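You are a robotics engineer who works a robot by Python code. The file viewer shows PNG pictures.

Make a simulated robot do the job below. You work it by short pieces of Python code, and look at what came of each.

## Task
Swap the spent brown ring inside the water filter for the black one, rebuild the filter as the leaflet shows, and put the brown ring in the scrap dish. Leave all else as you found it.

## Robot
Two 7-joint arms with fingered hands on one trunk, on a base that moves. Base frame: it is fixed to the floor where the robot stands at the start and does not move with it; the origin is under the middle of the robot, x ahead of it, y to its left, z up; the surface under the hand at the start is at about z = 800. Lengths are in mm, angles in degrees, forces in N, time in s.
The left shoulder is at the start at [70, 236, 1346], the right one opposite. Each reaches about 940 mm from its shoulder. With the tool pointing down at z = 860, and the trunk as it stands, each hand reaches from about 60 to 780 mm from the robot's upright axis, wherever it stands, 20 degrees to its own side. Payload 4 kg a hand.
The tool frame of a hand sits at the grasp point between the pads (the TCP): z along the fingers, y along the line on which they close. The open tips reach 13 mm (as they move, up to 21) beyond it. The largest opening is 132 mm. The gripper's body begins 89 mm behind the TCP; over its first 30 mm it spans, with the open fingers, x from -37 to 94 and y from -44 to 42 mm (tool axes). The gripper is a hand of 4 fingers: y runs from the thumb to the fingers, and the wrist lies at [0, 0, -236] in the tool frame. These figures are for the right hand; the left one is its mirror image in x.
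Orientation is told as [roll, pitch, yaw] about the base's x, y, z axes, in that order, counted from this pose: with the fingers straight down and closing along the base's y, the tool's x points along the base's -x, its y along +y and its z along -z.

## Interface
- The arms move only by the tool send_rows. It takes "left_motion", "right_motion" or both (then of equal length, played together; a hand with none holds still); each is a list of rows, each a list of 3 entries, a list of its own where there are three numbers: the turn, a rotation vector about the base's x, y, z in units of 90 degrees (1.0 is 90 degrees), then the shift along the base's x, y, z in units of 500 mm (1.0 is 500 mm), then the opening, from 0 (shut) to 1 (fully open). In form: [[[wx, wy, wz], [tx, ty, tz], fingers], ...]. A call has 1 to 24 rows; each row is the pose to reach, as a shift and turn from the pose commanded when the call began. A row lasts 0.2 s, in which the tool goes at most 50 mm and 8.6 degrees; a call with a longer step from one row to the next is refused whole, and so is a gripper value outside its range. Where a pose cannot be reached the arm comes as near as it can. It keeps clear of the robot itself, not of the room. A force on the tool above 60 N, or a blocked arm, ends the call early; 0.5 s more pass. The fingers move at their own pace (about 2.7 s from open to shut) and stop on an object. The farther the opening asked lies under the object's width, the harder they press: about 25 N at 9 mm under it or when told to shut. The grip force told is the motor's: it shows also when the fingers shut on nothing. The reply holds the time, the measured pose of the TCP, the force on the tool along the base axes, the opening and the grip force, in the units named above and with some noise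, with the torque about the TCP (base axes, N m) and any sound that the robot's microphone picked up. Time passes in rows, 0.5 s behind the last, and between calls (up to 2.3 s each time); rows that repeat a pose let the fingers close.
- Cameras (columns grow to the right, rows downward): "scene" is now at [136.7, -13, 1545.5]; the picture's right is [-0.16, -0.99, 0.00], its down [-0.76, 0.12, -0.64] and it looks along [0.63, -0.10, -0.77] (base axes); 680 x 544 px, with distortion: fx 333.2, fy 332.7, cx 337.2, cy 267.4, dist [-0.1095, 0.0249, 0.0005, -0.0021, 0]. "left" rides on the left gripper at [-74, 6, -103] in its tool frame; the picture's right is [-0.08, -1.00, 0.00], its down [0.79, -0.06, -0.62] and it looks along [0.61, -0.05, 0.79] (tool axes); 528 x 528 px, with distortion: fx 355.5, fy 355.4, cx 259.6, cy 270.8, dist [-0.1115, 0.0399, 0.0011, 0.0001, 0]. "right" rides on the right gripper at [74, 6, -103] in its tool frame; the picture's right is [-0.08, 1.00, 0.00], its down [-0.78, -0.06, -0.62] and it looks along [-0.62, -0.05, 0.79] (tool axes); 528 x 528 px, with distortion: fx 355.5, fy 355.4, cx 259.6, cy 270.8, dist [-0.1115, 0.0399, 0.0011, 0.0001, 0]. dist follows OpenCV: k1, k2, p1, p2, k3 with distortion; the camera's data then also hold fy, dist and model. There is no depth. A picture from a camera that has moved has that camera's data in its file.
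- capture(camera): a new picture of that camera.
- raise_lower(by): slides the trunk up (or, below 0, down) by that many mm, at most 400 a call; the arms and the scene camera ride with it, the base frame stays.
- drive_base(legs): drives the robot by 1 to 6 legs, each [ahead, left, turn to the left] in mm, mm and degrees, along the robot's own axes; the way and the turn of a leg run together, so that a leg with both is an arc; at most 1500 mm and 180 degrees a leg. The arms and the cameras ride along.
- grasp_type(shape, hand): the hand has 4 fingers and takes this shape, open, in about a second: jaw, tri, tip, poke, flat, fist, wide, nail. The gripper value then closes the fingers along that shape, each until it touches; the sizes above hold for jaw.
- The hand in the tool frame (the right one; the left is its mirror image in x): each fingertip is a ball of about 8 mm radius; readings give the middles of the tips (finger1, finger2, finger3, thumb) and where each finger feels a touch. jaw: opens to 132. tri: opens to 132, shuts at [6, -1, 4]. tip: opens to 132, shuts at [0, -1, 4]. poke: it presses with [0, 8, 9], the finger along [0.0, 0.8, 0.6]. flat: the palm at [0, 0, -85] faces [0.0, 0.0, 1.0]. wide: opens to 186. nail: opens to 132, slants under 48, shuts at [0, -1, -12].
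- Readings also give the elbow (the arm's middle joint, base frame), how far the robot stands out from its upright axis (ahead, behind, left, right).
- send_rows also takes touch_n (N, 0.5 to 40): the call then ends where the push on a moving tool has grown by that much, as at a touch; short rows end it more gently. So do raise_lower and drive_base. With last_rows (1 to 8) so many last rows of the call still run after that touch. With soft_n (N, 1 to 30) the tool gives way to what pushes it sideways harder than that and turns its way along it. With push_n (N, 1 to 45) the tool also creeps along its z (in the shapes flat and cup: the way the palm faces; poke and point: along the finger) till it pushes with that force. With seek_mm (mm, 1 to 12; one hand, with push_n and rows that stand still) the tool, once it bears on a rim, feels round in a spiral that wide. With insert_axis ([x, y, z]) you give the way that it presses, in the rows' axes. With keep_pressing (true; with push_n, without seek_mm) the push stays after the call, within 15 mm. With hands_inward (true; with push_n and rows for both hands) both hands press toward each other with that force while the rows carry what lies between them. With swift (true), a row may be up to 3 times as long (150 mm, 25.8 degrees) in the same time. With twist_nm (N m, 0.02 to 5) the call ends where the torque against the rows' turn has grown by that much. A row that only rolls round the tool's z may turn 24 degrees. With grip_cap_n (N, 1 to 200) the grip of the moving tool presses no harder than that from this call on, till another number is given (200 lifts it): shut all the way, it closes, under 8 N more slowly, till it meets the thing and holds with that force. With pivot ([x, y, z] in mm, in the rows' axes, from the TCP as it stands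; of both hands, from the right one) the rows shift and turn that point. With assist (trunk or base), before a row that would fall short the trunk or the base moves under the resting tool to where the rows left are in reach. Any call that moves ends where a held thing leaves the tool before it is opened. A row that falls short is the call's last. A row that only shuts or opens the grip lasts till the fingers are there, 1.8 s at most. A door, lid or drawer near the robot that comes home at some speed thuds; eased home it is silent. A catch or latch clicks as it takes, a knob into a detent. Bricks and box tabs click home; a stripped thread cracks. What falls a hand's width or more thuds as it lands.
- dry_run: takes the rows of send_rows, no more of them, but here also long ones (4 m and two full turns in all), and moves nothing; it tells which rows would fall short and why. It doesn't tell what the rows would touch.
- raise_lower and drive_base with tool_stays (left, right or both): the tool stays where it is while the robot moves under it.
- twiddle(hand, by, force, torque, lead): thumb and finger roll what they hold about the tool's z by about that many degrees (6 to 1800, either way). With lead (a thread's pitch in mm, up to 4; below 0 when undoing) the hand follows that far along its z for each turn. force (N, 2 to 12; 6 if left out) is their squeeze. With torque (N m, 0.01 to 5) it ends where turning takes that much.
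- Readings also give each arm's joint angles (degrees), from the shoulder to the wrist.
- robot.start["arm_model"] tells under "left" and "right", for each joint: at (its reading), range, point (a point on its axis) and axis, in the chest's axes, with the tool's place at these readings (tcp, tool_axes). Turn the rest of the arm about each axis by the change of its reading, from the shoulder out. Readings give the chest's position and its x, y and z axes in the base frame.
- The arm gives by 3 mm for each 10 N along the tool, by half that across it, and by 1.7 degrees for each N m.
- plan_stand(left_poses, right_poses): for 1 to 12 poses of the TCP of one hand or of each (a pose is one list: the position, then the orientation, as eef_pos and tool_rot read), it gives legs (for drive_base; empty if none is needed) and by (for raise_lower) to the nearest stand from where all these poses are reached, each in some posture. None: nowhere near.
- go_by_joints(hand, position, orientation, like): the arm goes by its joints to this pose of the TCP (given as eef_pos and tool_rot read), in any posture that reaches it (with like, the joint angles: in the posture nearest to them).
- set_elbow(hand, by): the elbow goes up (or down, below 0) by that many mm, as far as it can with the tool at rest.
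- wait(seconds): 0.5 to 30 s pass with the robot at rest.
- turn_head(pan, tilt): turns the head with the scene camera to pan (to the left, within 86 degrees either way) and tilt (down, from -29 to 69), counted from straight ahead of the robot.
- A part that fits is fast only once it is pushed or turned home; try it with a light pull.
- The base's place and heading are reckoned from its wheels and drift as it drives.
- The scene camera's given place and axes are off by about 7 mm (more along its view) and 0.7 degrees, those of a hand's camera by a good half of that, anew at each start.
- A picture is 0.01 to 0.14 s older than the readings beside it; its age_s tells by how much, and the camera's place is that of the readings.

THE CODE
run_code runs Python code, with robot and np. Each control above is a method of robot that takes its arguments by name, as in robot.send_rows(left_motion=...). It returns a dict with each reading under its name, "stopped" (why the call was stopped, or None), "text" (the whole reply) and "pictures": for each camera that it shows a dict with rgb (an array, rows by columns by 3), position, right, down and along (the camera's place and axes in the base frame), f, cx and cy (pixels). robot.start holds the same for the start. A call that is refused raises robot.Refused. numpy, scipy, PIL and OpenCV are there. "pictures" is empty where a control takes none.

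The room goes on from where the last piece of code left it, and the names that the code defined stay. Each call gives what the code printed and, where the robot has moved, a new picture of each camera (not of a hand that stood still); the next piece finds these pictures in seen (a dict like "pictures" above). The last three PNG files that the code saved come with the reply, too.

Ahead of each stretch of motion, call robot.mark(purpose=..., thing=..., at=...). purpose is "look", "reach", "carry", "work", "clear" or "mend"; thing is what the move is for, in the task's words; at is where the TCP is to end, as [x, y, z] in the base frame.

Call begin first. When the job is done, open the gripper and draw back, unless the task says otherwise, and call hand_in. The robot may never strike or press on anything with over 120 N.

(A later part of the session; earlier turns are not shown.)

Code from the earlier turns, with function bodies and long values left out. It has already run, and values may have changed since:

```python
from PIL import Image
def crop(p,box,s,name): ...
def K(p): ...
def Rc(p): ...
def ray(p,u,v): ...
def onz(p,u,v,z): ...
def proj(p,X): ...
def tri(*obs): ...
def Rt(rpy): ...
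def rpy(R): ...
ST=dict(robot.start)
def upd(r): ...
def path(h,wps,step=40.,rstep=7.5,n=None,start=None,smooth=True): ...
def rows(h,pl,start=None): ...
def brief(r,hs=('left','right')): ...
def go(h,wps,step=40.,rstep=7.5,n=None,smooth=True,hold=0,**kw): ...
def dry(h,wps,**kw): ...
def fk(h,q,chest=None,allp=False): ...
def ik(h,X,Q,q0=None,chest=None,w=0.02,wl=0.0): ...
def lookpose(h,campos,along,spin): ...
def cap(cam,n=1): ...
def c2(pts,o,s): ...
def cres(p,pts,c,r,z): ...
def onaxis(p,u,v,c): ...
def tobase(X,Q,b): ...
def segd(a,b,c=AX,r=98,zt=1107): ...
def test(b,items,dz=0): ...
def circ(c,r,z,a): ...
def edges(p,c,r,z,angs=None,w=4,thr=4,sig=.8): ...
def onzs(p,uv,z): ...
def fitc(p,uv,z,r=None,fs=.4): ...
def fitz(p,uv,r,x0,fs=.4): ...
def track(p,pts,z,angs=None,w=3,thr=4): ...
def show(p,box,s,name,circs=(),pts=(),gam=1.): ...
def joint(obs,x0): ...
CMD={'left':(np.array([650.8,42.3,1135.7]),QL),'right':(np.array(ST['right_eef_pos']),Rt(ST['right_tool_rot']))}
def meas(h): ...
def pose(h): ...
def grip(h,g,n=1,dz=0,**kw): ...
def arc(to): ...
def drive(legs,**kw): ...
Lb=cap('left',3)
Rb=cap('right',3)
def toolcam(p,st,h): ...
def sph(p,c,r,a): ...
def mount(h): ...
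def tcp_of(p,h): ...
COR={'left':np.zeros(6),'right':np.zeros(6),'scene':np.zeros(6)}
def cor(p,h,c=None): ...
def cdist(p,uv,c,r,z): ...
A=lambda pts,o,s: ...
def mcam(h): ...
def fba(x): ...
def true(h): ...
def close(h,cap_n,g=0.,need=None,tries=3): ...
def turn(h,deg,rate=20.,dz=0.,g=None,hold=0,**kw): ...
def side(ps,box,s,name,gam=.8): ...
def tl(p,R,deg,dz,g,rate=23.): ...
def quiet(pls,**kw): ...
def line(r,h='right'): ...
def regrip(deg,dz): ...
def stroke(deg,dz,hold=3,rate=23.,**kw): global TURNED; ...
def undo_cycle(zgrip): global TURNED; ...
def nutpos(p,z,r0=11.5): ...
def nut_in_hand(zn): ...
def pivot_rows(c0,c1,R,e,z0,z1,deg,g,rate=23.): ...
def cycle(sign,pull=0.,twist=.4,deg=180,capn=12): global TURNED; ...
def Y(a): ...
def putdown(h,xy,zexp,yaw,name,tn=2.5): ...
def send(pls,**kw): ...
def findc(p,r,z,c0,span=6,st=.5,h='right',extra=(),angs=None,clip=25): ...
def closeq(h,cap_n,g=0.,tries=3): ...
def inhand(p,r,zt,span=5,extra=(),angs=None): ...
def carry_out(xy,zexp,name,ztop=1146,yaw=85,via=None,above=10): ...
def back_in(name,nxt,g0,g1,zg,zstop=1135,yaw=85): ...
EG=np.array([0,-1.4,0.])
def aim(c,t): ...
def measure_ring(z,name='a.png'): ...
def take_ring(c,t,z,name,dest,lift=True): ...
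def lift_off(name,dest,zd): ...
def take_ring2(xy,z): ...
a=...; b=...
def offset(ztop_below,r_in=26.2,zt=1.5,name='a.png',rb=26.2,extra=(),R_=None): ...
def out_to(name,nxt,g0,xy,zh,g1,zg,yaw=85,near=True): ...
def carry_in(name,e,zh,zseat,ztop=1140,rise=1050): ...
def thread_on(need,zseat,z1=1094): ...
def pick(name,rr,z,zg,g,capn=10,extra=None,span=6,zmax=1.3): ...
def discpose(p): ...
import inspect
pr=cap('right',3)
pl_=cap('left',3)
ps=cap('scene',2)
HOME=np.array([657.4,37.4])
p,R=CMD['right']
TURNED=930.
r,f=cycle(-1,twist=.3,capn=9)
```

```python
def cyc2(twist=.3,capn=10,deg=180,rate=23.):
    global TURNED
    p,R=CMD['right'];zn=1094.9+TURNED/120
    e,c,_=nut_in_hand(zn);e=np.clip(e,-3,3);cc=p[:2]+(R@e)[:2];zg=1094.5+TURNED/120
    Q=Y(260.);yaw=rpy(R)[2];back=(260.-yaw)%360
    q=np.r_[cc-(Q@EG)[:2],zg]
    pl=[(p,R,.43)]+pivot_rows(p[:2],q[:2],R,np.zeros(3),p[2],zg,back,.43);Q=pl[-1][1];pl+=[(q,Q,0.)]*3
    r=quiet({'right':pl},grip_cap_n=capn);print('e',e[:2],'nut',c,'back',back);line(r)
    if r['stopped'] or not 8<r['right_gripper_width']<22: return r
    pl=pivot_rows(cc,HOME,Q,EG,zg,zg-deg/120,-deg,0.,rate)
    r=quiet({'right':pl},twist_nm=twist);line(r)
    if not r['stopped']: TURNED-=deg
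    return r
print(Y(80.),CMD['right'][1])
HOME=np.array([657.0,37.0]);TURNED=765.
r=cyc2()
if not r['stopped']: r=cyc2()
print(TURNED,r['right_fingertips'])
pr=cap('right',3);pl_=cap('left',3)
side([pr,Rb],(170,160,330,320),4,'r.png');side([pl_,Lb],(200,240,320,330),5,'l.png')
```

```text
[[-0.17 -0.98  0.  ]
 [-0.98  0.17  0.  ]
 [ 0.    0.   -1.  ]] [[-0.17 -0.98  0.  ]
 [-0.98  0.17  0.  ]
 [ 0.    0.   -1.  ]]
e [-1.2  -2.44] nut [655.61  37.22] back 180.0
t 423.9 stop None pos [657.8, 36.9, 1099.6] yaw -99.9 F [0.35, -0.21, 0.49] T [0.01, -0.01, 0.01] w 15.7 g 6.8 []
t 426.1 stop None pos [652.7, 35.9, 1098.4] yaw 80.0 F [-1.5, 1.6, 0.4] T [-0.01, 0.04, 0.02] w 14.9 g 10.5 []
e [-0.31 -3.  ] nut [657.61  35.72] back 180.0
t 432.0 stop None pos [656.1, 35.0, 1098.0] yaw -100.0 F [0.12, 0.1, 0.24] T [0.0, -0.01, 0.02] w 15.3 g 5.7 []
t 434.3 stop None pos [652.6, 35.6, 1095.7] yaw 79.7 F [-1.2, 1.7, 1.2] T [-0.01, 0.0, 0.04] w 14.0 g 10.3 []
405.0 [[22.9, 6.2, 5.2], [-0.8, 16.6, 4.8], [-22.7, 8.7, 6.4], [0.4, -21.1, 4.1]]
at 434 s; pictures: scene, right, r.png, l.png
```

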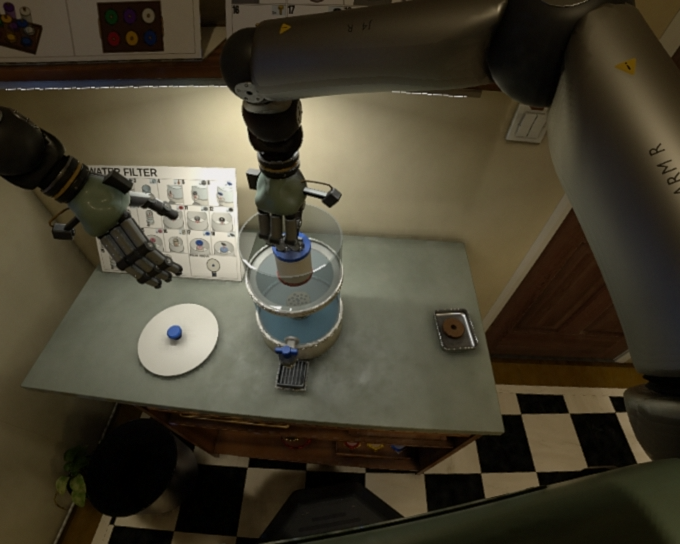

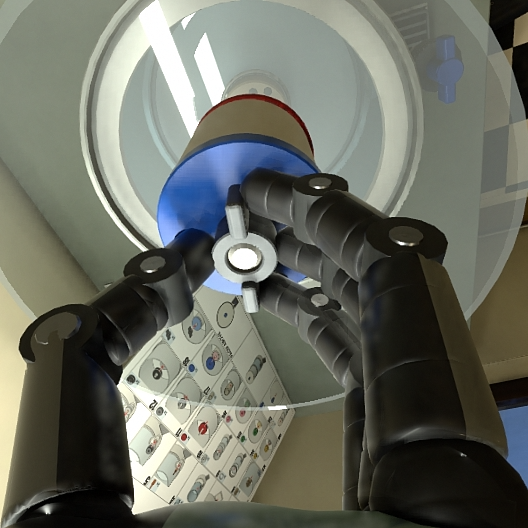

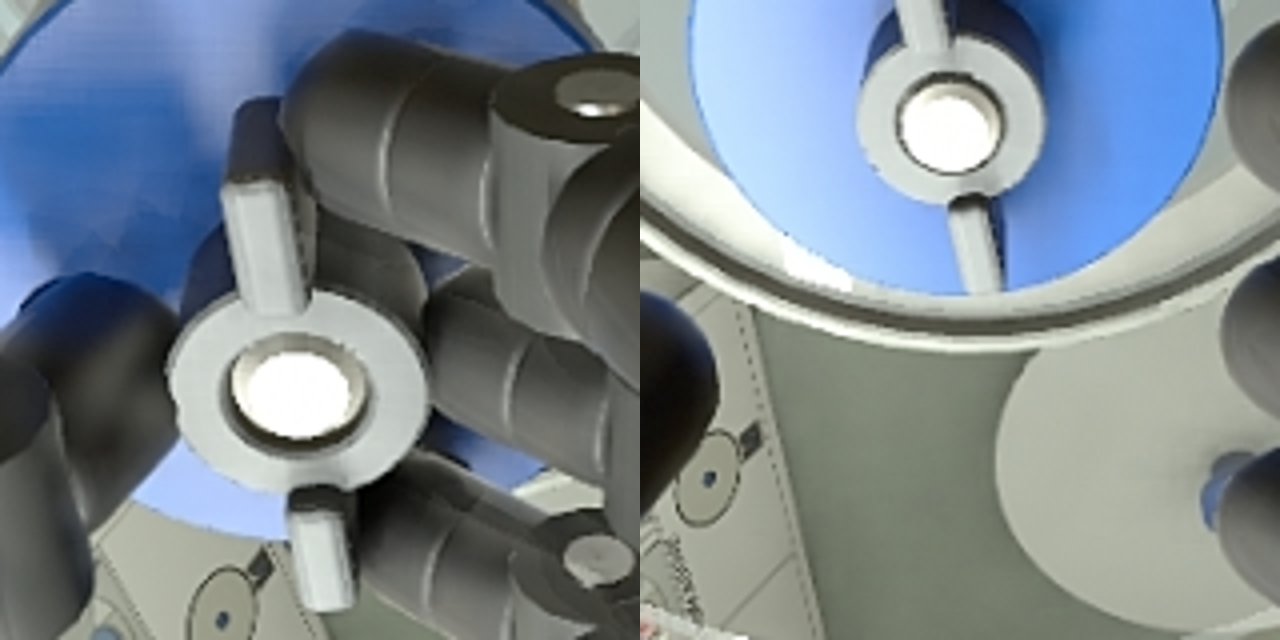

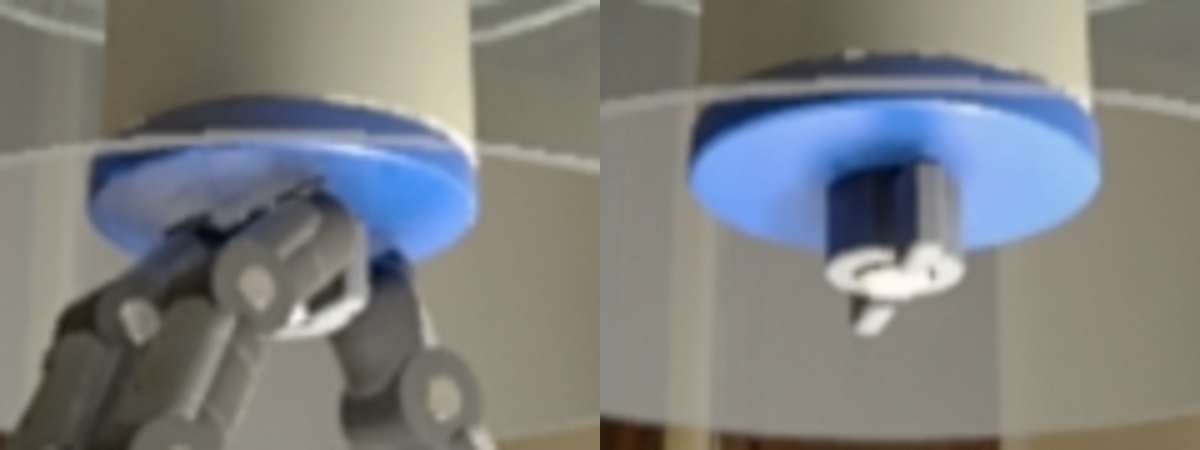

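```python
r=cyc2(twist=.25,capn=12,rate=18.)
print(TURNED,r['right_fingertips'],CMD['right'][0])
pr=cap('right',3);pl_=cap('left',3)
side([pr,Rb],(170,160,330,320),4,'r.png');side([pl_,Lb],(200,240,320,330),5,'l.png')
```

```text
e [ 0.49 -2.75] nut [655.11  36.72] back 180.0
t 440.4 stop None pos [658.6, 34.8, 1097.8] yaw -100.3 F [0.35, -0.17, 0.22] T [-0.03, 0.02, 0.01] w 14.9 g 8.6 []
t 443.0 stop None pos [653.5, 35.7, 1094.9] yaw 79.8 F [-1.3, 1.6, 0.7] T [0.01, 0.05, 0.07] w 13.5 g 11.6 []
225.0 [[22.7, 5.8, 5.5], [-0.3, 14.7, 5.0], [-22.4, 7.5, 5.1], [0.1, -21.0, 4.0]] [ 655.62   37.24 1096.38]
at 443 s; pictures: scene, r.png, l.png
```

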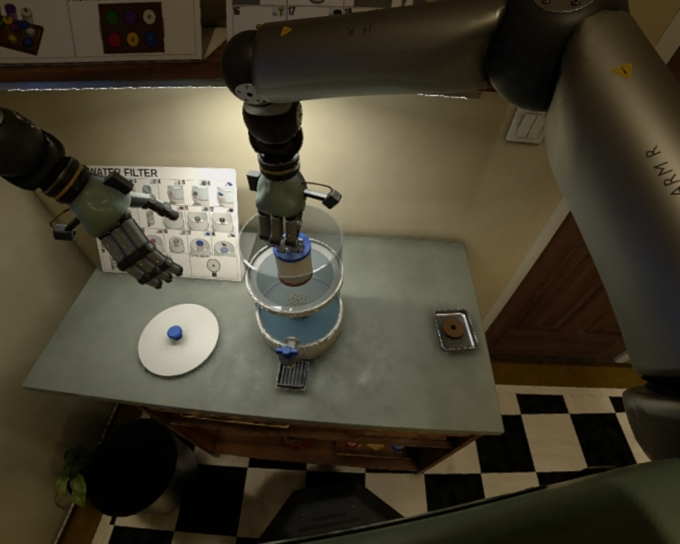

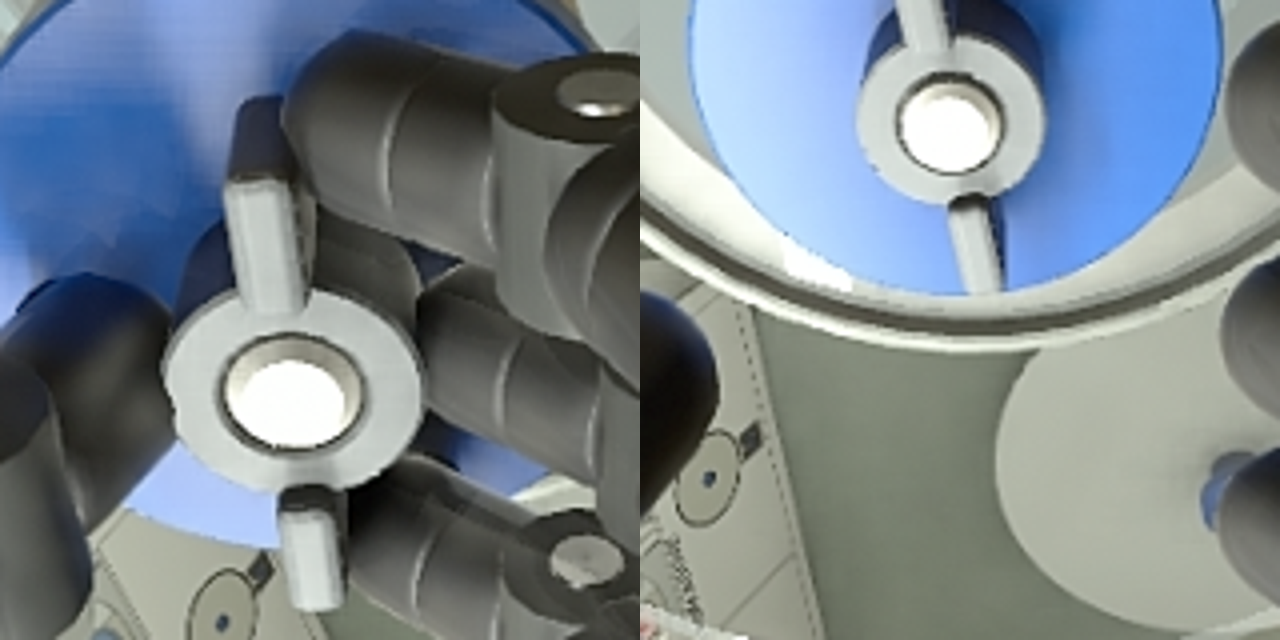

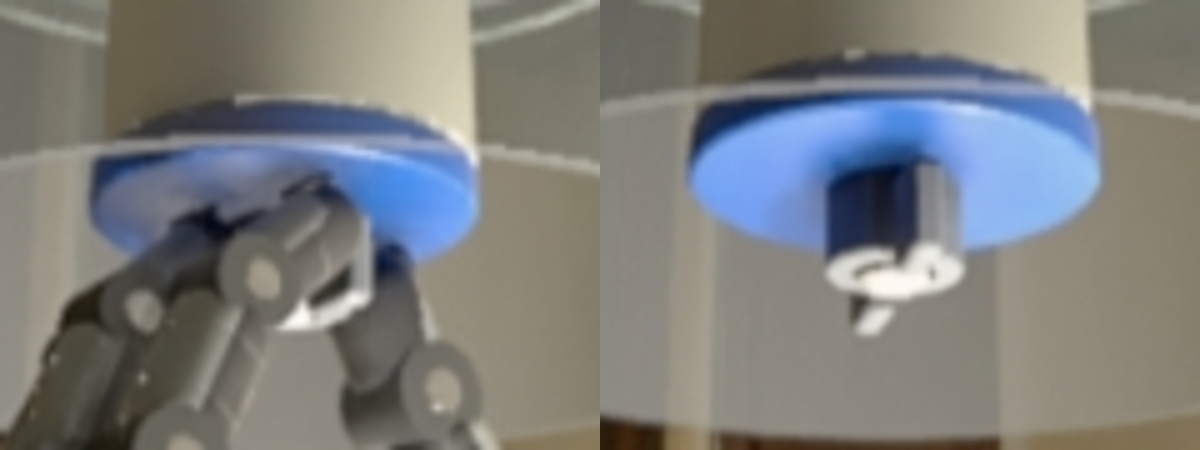

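```python
TURNED=260.
r=cyc2(twist=.25,capn=14,rate=14.)
print(TURNED,r['right_fingertips'],CMD['right'][0])
print(r['text'])
pr=cap('right',3);pl_=cap('left',3)
side([pr,Rb],(170,160,330,320),4,'r.png');side([pl_,Lb],(200,240,320,330),5,'l.png')
```

```text
e [ 0.6 -3. ] nut [657.61  35.22] back 180.0
t 449.1 stop None pos [656.6, 33.3, 1096.5] yaw -100.1 F [-0.11, 0.15, 0.04] T [-0.01, -0.02, 0.02] w 14.6 g 14.2 []
t 452.4 stop None pos [654.4, 36.6, 1093.7] yaw 79.9 F [1.5, 3.2, 0.6] T [-0.01, -0.01, 0.05] w 13.2 g 14.0 []
80.0 [[23.2, 7.4, 5.3], [0.2, 15.0, 5.0], [-23.2, 6.6, 5.5], [0.2, -21.0, 4.5]] [ 655.62   37.24 1095.17]
clock: 452.4
left_eef_pos: [574.2, 219.1, 1145.5]
left_tool_rot: [-2.4, 29.8, 108.9]
left_ft_force: [0.0, -0.2, 0.0]
left_torque: [-0.03, -0.01, -0.01]
left_gripper_width: 118.2
left_grip_force: 0.0
left_shape: jaw
left_fingertips: [[-23.2, 66.5, 5.1], [0.2, 66.9, 6.0], [23.1, 66.5, 5.6], [0.0, -69.5, 4.6]]
left_joint angles: [117.2, 56.1, -112.1, 103.9, -59.8, 30.3, -30.5]
left_elbow: [221.6, 433.2, 1425.8]
right_eef_pos: [654.4, 36.6, 1093.7]
right_tool_rot: [-0.1, -0.1, 79.9]
right_ft_force: [1.5, 3.2, 0.6]
right_torque: [-0.01, -0.01, 0.05]
right_gripper_width: 13.2
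right_grip_force: 14.0
right_shape: jaw
right_fingertips: [[23.2, 7.4, 5.3], [0.2, 15.0, 5.0], [-23.2, 6.6, 5.5], [0.2, -21.0, 4.5]]
right_touch: [[23.2, 0.6, 4.8], [2.3, 9.9, 4.9], [-21.8, -0.3, 6.1], [1.9, -14.2, 4.5]]
right_joint angles: [113.6, 2.2, -115.2, 76.7, -71.7, 28.1, 10.1]
right_elbow: [543.2, -233.2, 1463.9]
right joints allow a turn about the tool's z of: [160.0, -200.0]
trunk travel left (down, up): [-814.0, 126.0]
robot x, y, heading: [104.7, -127.2, 16.0]
stands out: [639.0, 288.0, 590.0, 303.0]
chest position: [106.1, -126.3, 1336.3]
chest axes: [[0.9613, 0.2754, -0.0042], [-0.2754, 0.9613, -0.0019], [0.0035, 0.0029, 1.0]]
head pan, tilt: [-9.2, 50.1]
at 452 s; pictures: scene, r.png, l.png
```

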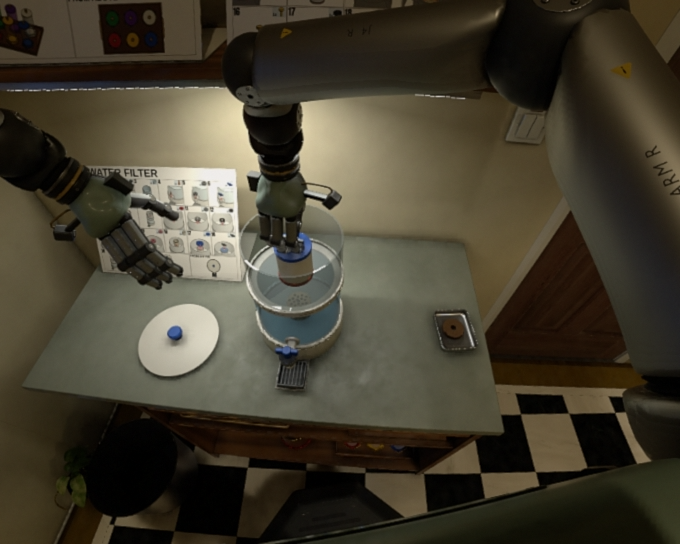

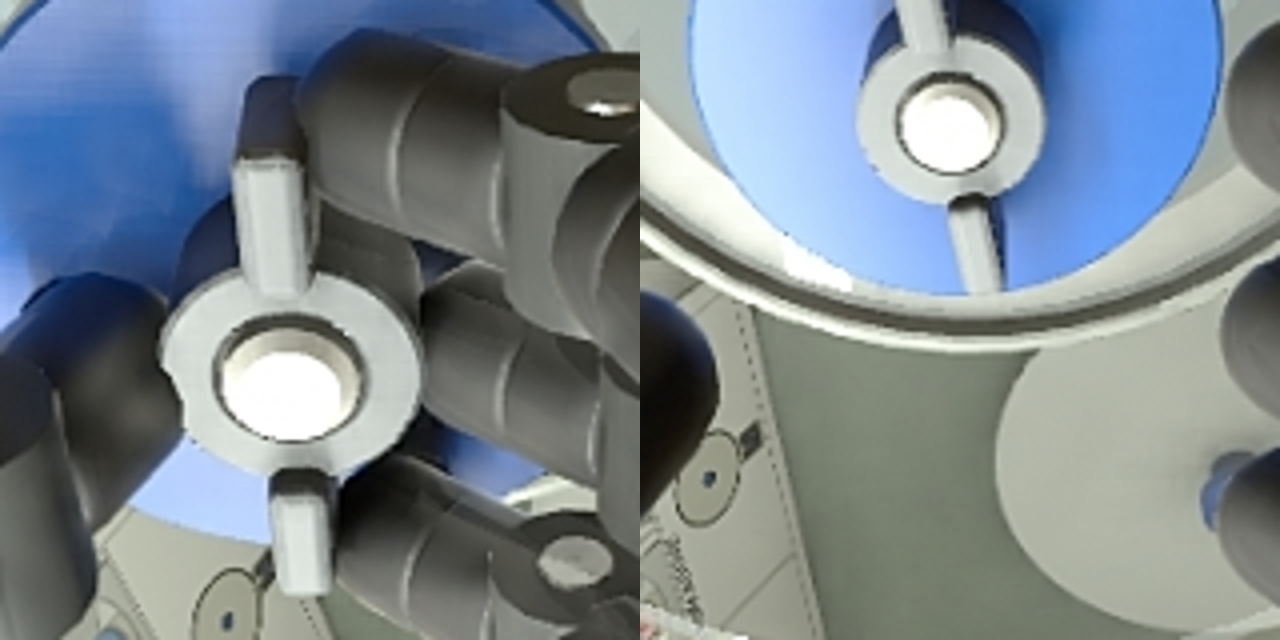

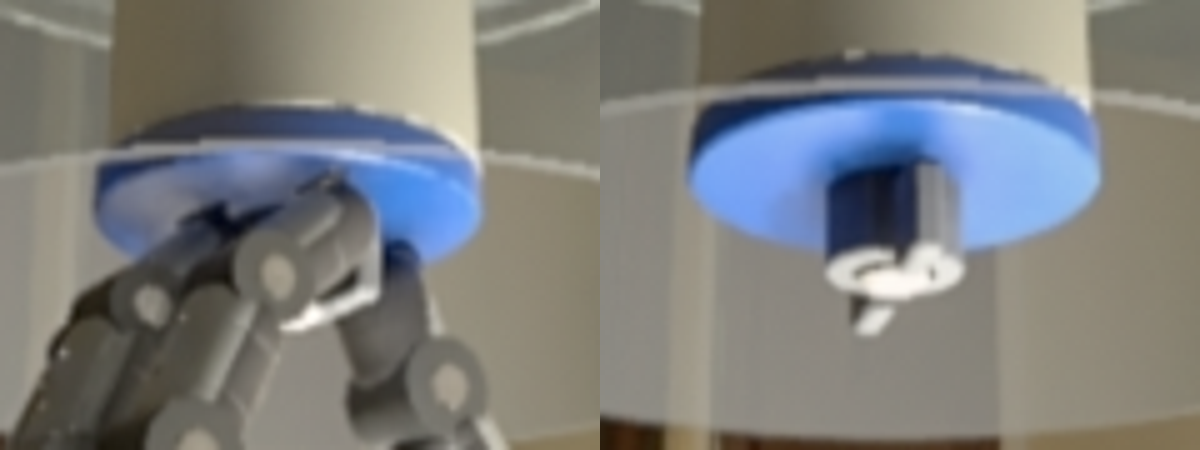

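```python
e,c,_=nut_in_hand(1095.3);print(e,c)
p,R=CMD['right'];e=np.array([0.3,-2.3,0.]);cc=p[:2]+(R@e)[:2]
pl=pivot_rows(cc,cc+[.3,.8],R,e,p[2],p[2]-.5,-145,0.,8.)
r=quiet({'right':pl},twist_nm=.22);line(r)
print(r['right_fingertips'],CMD['right'][0],rpy(CMD['right'][1]))
print(r['text'][:300])
pr=cap('right',3);pl_=cap('left',3)
side([pr,Rb],(170,160,330,320),4,'r.png');side([pl_,Lb],(200,240,320,330),5,'l.png')
```

```text
[ 2.47 -3.22  0.01] [658.11  34.22]
t 456.0 stop stopped in row 15 (right hand): the torque grew by the amount asked; the commanded pose is now the measured one pos [657.5, 36.9, 1094.5] yaw -24.5 F [0.7, -3.2, 0.7] T [0.02, 0.05, 0.09] w 2.9 g 13.7 []
[[23.1, -2.6, 1.5], [0.5, 14.4, 6.0], [-23.1, -5.9, 0.8], [0.0, -10.1, 2.5]] [ 659.28   39.09 1094.81] [  0.     0.   -24.55]
clock: 456.0
left_eef_pos: [574.4, 218.7, 1145.7]
left_tool_rot: [-2.4, 29.8, 108.9]
left_ft_force: [0.3, 0.4, -0.8]
left_torque: [0.05, -0.03, -0.01]
left_gripper_width: 118.2
left_grip_force: 0.1
left_shape: jaw
left_fingertips: [[-23.2, 66.5, 5.1], [0.2, 66.9, 6.0], [23.1, 66.5, 5.6], [0.0, -69.5
at 456 s; pictures: scene, right, r.png, l.png
```

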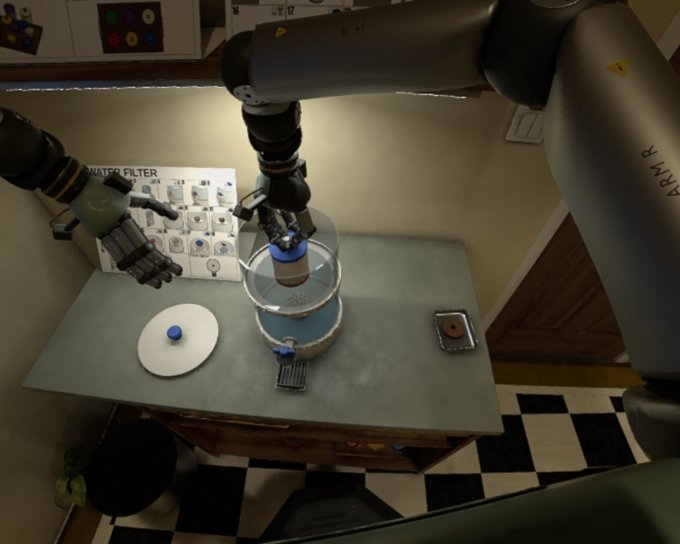

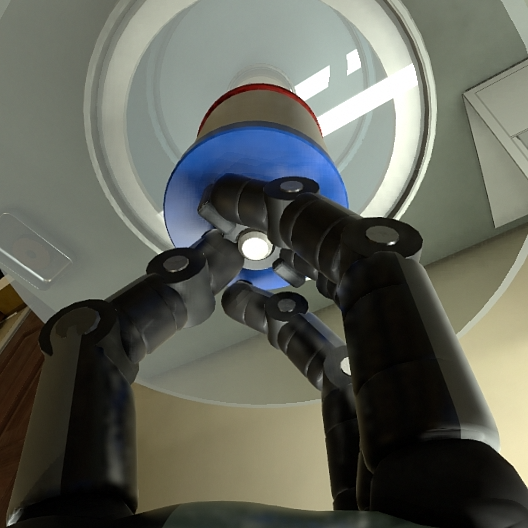

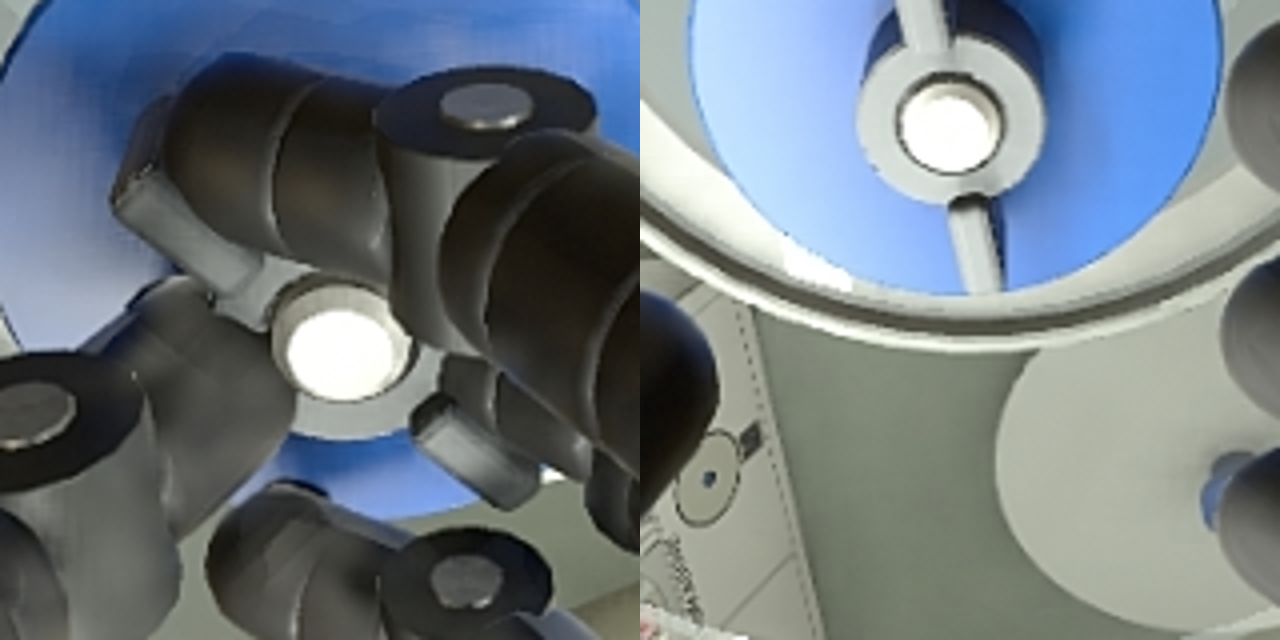

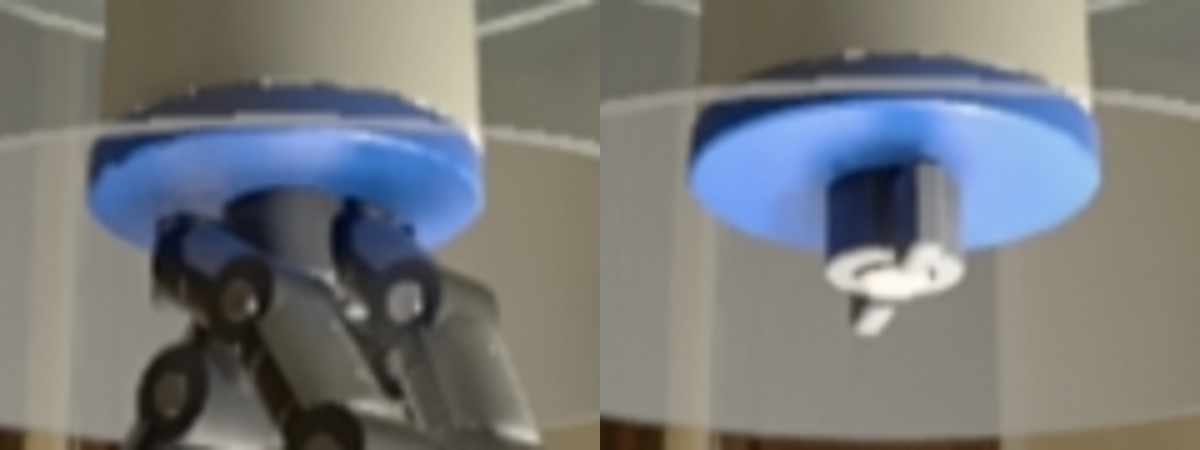

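```python
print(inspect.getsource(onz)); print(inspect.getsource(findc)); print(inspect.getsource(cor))
def px(x,y,off=0): return np.array([170+(x-off+.5)/4-.5,160+(y+.5)/4-.5])
P=cor(pr,'right')
a=onz(P,px(135,185),1096);b=onz(P,px(520,490),1096);print(a,b,np.degrees(np.arctan2(*(np.array(a)-b)[1::-1])))
P=cor(Rb,'right');print(tcp_of(Rb,'right')[0],rpy(tcp_of(Rb,'right')[1]))
a=onz(P,px(915,5,640),1096);b=onz(P,px(985,290,640),1096);print(a,b,np.degrees(np.arctan2(*(np.array(a)-b)[1::-1])))
ps2=cap('scene',4);pl2=cap('left',4)
side([ps,ps2],(220,180,370,400),4,'s.png')
Image.fromarray(pl2['rgb']).resize((1056,1056),Image.BICUBIC).save('l.png')
Image.fromarray(Rb['rgb']).resize((1056,1056),Image.BICUBIC).save('r.png')
```

```text
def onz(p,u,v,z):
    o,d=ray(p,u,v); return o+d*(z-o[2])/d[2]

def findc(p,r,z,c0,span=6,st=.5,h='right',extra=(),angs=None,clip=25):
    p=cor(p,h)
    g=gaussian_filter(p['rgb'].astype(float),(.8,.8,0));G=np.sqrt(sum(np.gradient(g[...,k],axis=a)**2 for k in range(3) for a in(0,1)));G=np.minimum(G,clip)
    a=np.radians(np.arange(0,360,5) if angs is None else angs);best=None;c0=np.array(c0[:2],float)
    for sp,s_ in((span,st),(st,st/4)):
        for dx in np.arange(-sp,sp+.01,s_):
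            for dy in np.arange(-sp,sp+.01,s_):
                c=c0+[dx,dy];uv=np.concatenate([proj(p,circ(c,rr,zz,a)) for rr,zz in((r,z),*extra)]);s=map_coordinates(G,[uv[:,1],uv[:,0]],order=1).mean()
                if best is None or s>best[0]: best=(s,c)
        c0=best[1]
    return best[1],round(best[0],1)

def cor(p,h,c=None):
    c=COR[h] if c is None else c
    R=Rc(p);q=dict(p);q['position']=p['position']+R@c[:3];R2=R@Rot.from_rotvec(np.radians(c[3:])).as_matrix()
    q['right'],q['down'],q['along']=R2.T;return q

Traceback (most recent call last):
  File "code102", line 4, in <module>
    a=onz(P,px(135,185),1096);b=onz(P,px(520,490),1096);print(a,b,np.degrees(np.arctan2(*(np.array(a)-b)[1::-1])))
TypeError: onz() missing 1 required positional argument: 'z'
at 456 s; pictures: none, as the robot has not moved
```

```python
P=cor(pr,'right')
a=onz(P,*px(135,185),1096);b=onz(P,*px(520,490),1096);print(a,b,np.degrees(np.arctan2(*(np.array(a)-b)[1::-1])))
P=cor(Rb,'right');print(tcp_of(Rb,'right')[0],rpy(tcp_of(Rb,'right')[1]))
a=onz(P,*px(915,5,640),1096);b=onz(P,*px(985,290,640),1096);print(a,b,np.degrees(np.arctan2(*(np.array(a)-b)[1::-1])))
ps2=cap('scene',4);pl2=cap('left',4)
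side([ps,ps2],(220,180,370,400),4,'s.png')
Image.fromarray(pl2['rgb']).resize((1056,1056),Image.BICUBIC).save('l.png')
Image.fromarray(Rb['rgb']).resize((1056,1056),Image.BICUBIC).save('r.png')
print(findc(pr,96,1101.4,(656,37),span=8,extra=((93,1101.4),),angs=np.arange(-70,10,3)))
print(findc(pl2,96,1101.4,(656,37),span=8,h='left',extra=((93,1101.4),)))
print(findc(pl_,96,1101.4,(656,37),span=8,h='left',extra=((93,1101.4),)))
```

```text
[ 631.23   32.63 1096.  ] [ 675.12   46.59 1096.  ] -162.35697096812447
[ 651.93   35.69 1154.94] [ 0.15 -0.13 92.51]
[ 659.26   22.27 1096.  ] [ 652.43   62.43 1096.  ] -80.34916607225676
(array([652.  ,  40.75]), np.float64(10.7))
(array([651.,  42.]), np.float64(18.5))
(array([651.,  42.]), np.float64(18.5))
at 456 s; pictures: s.png, l.png, r.png
```

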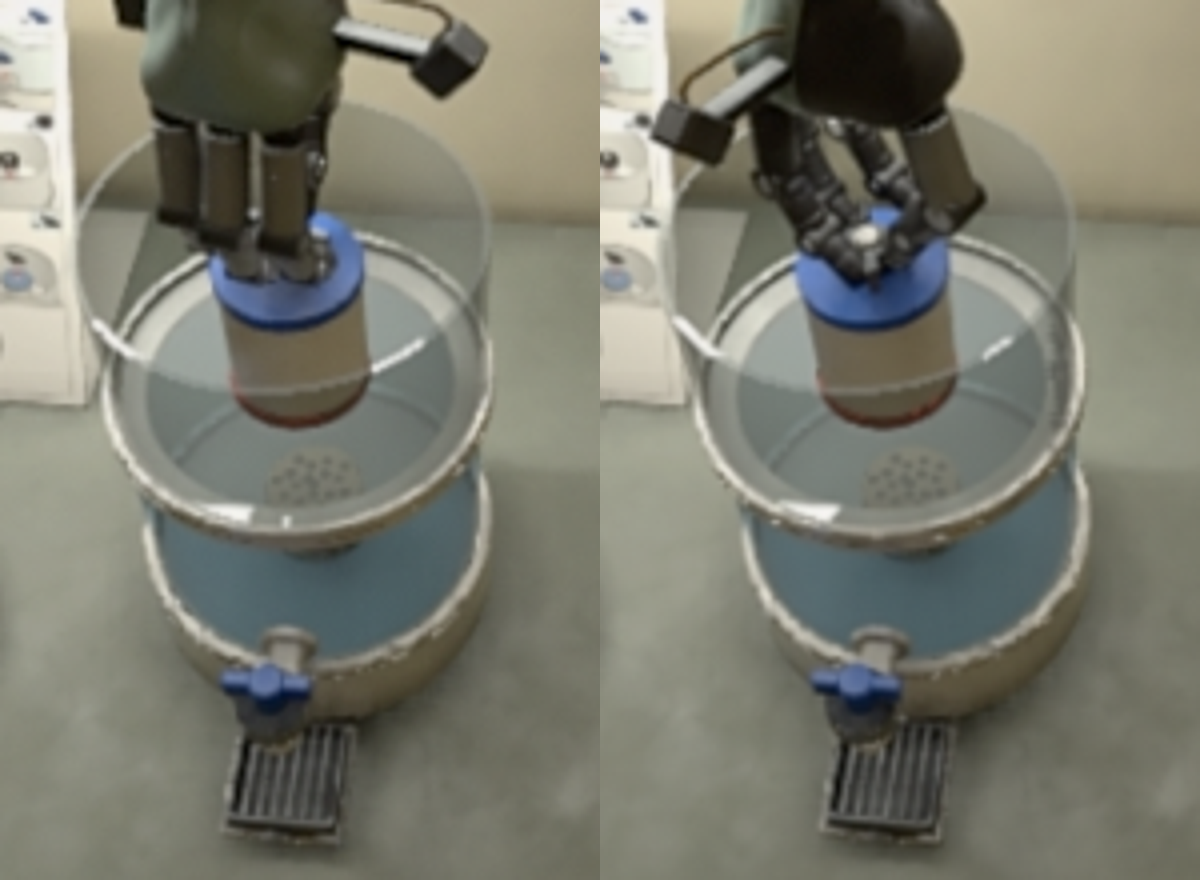

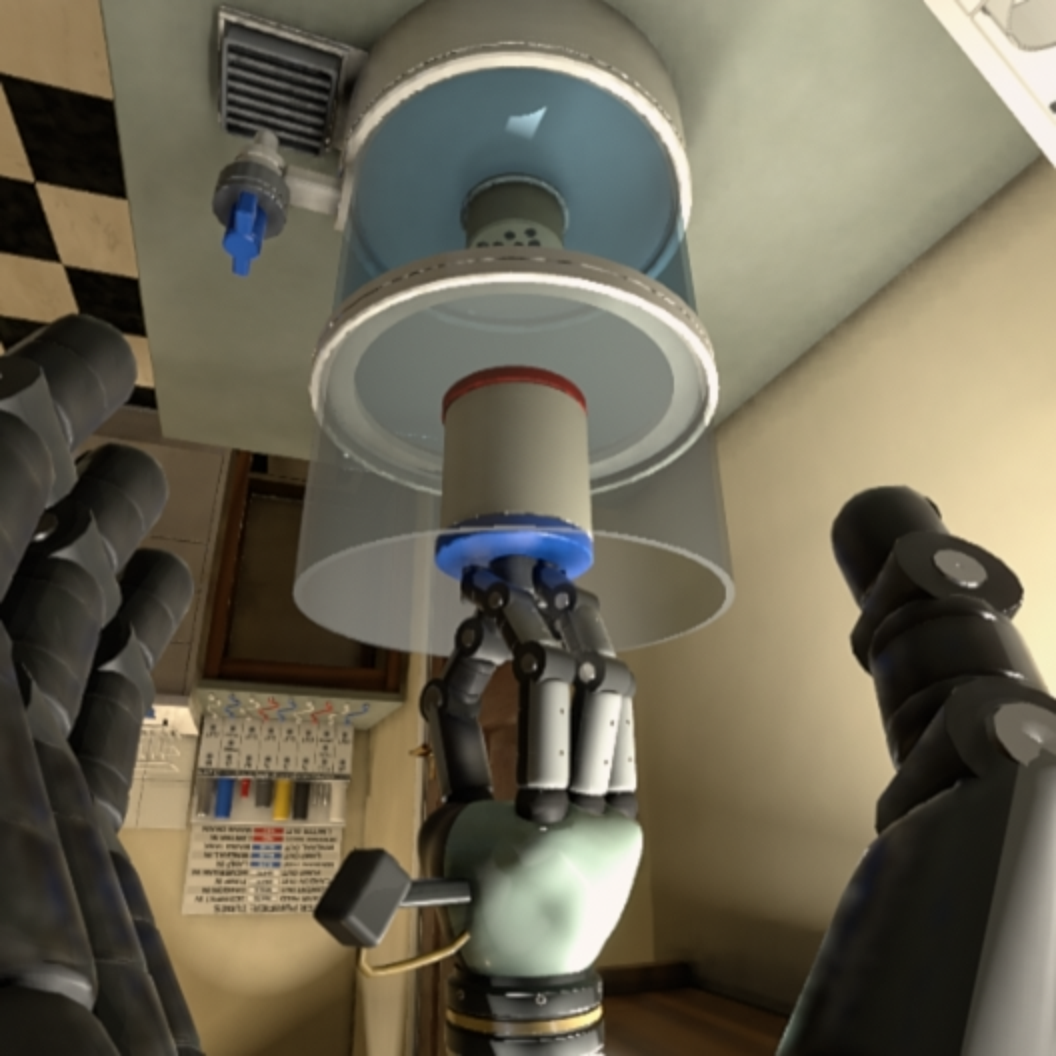

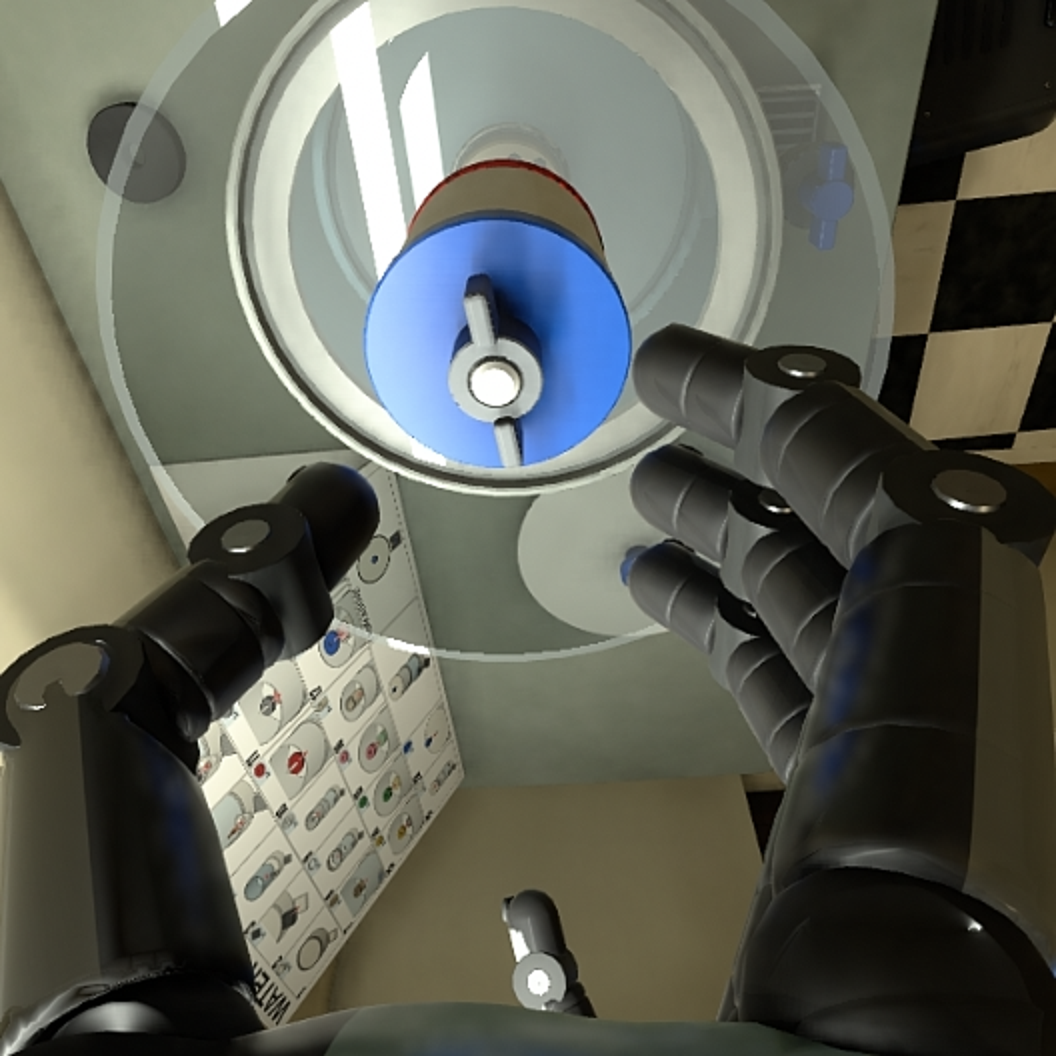

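```python
robot.mark(purpose='clear',thing='wing nut',at=[657,38,1095])
p,R=CMD['right']
r=quiet({'right':[(p,R,.43)]*2});line(r)
print(r['right_fingertips'],r.get('right_touch'))
pr=cap('right',3);pl_=cap('left',4)
Image.fromarray(pr['rgb']).resize((1056,1056),Image.BICUBIC).save('r.png');side([pl_,Lb],(200,240,320,330),6,'l.png')
print(findc(pl_,96,1101.4,(656,37),span=8,h='left',extra=((93,1101.4),)))
```

```text
t 457.4 stop None pos [657.3, 37.0, 1094.8] yaw -24.5 F [0.23, -0.81, 0.17] T [0.0, -0.02, -0.03] w 56.6 g 0.0 []
[[23.0, 35.6, 6.2], [-0.5, 35.4, 4.8], [-22.8, 36.7, 4.8], [-0.8, -37.4, 4.7]] None
(array([651.62,  41.5 ]), np.float64(18.6))
at 457 s; pictures: scene, right, r.png, l.png
```

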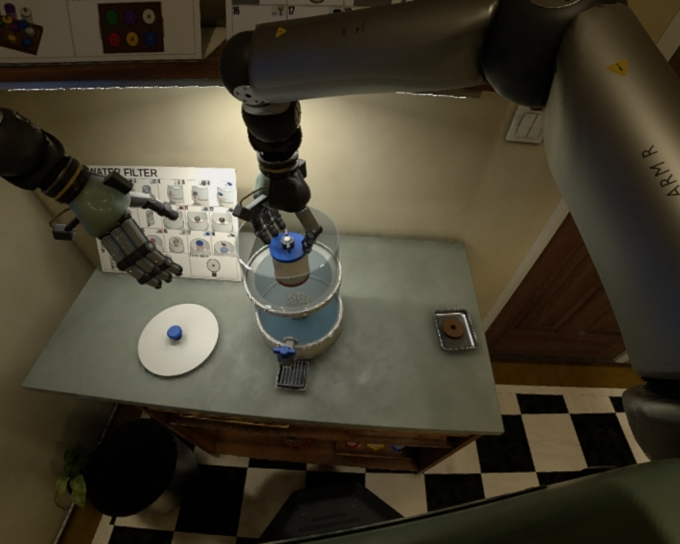

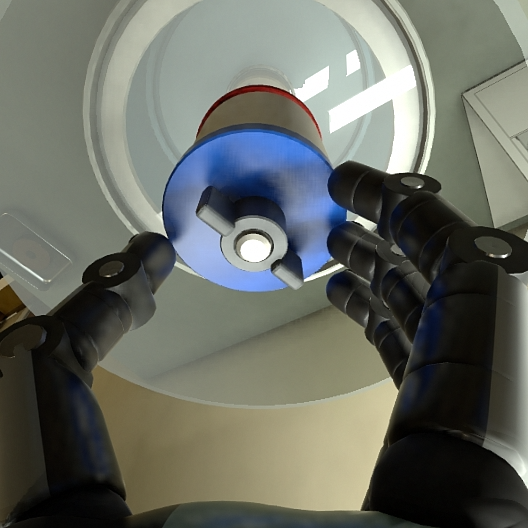

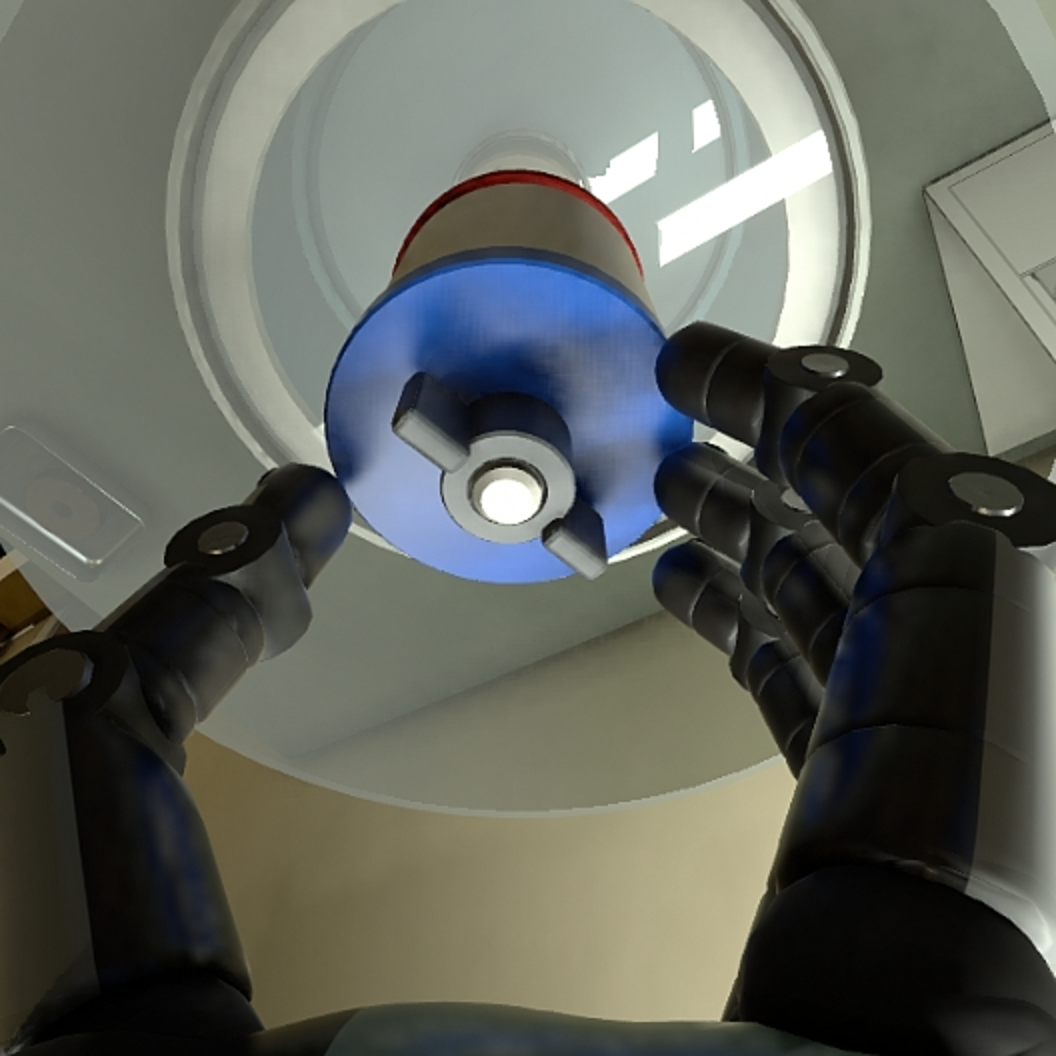

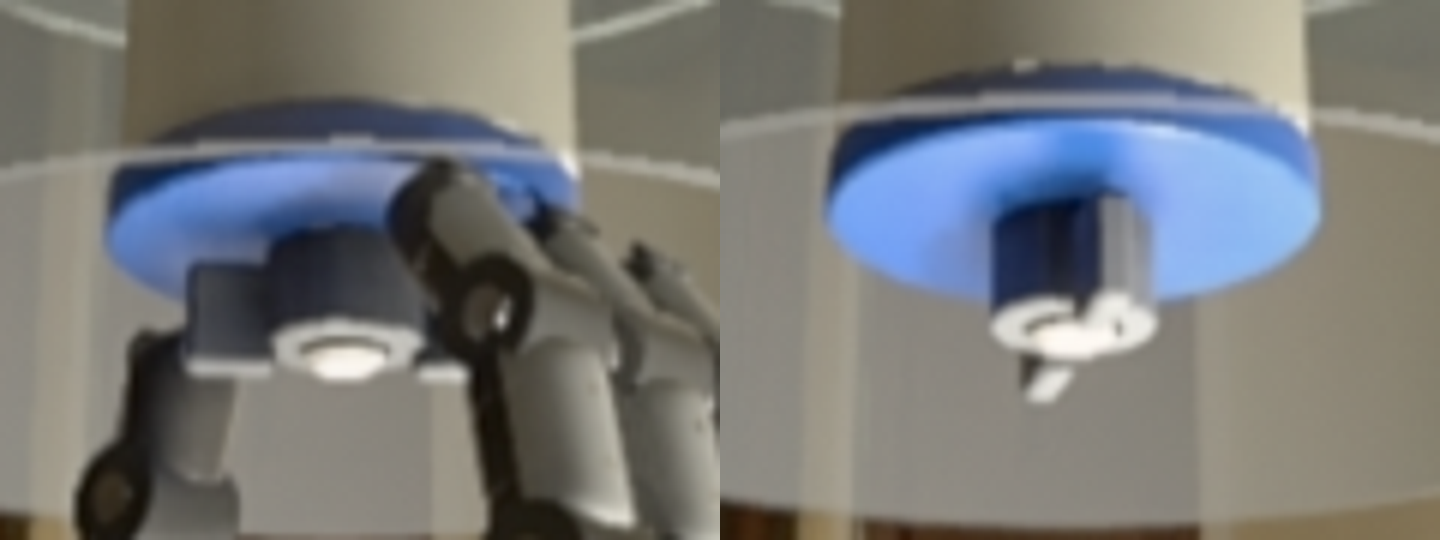

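```python
ps2=cap('scene',4)
print(COR.keys())
c,s=findc(pr,96,1101.4,(652,41),span=6,extra=((93,1101.4),),angs=np.arange(-70,10,3));print(c,s)
print(findc(pr,37,1078.6,(652,41),span=6),findc(pr,11.5,1094.5,(652,41),span=6,extra=((6.6,1094.5),)))
show(cor(pl_,'left'),(130,0,400,350),3.5,'l.png',circs=[(651.6,41.5,96,1101.4)])
show(ps2,(120,280,240,400),8,'s.png',pts=proj(ps2,np.array([[562,329,840.]])),circs=[(562,329,99,808)])
```

```text
dict_keys(['left', 'right', 'scene'])
[652.    40.75] 12.4
(array([653.12,  41.38]), np.float64(17.1)) (array([653.88,  40.25]), np.float64(22.7))
at 457 s; pictures: l.png, s.png
```

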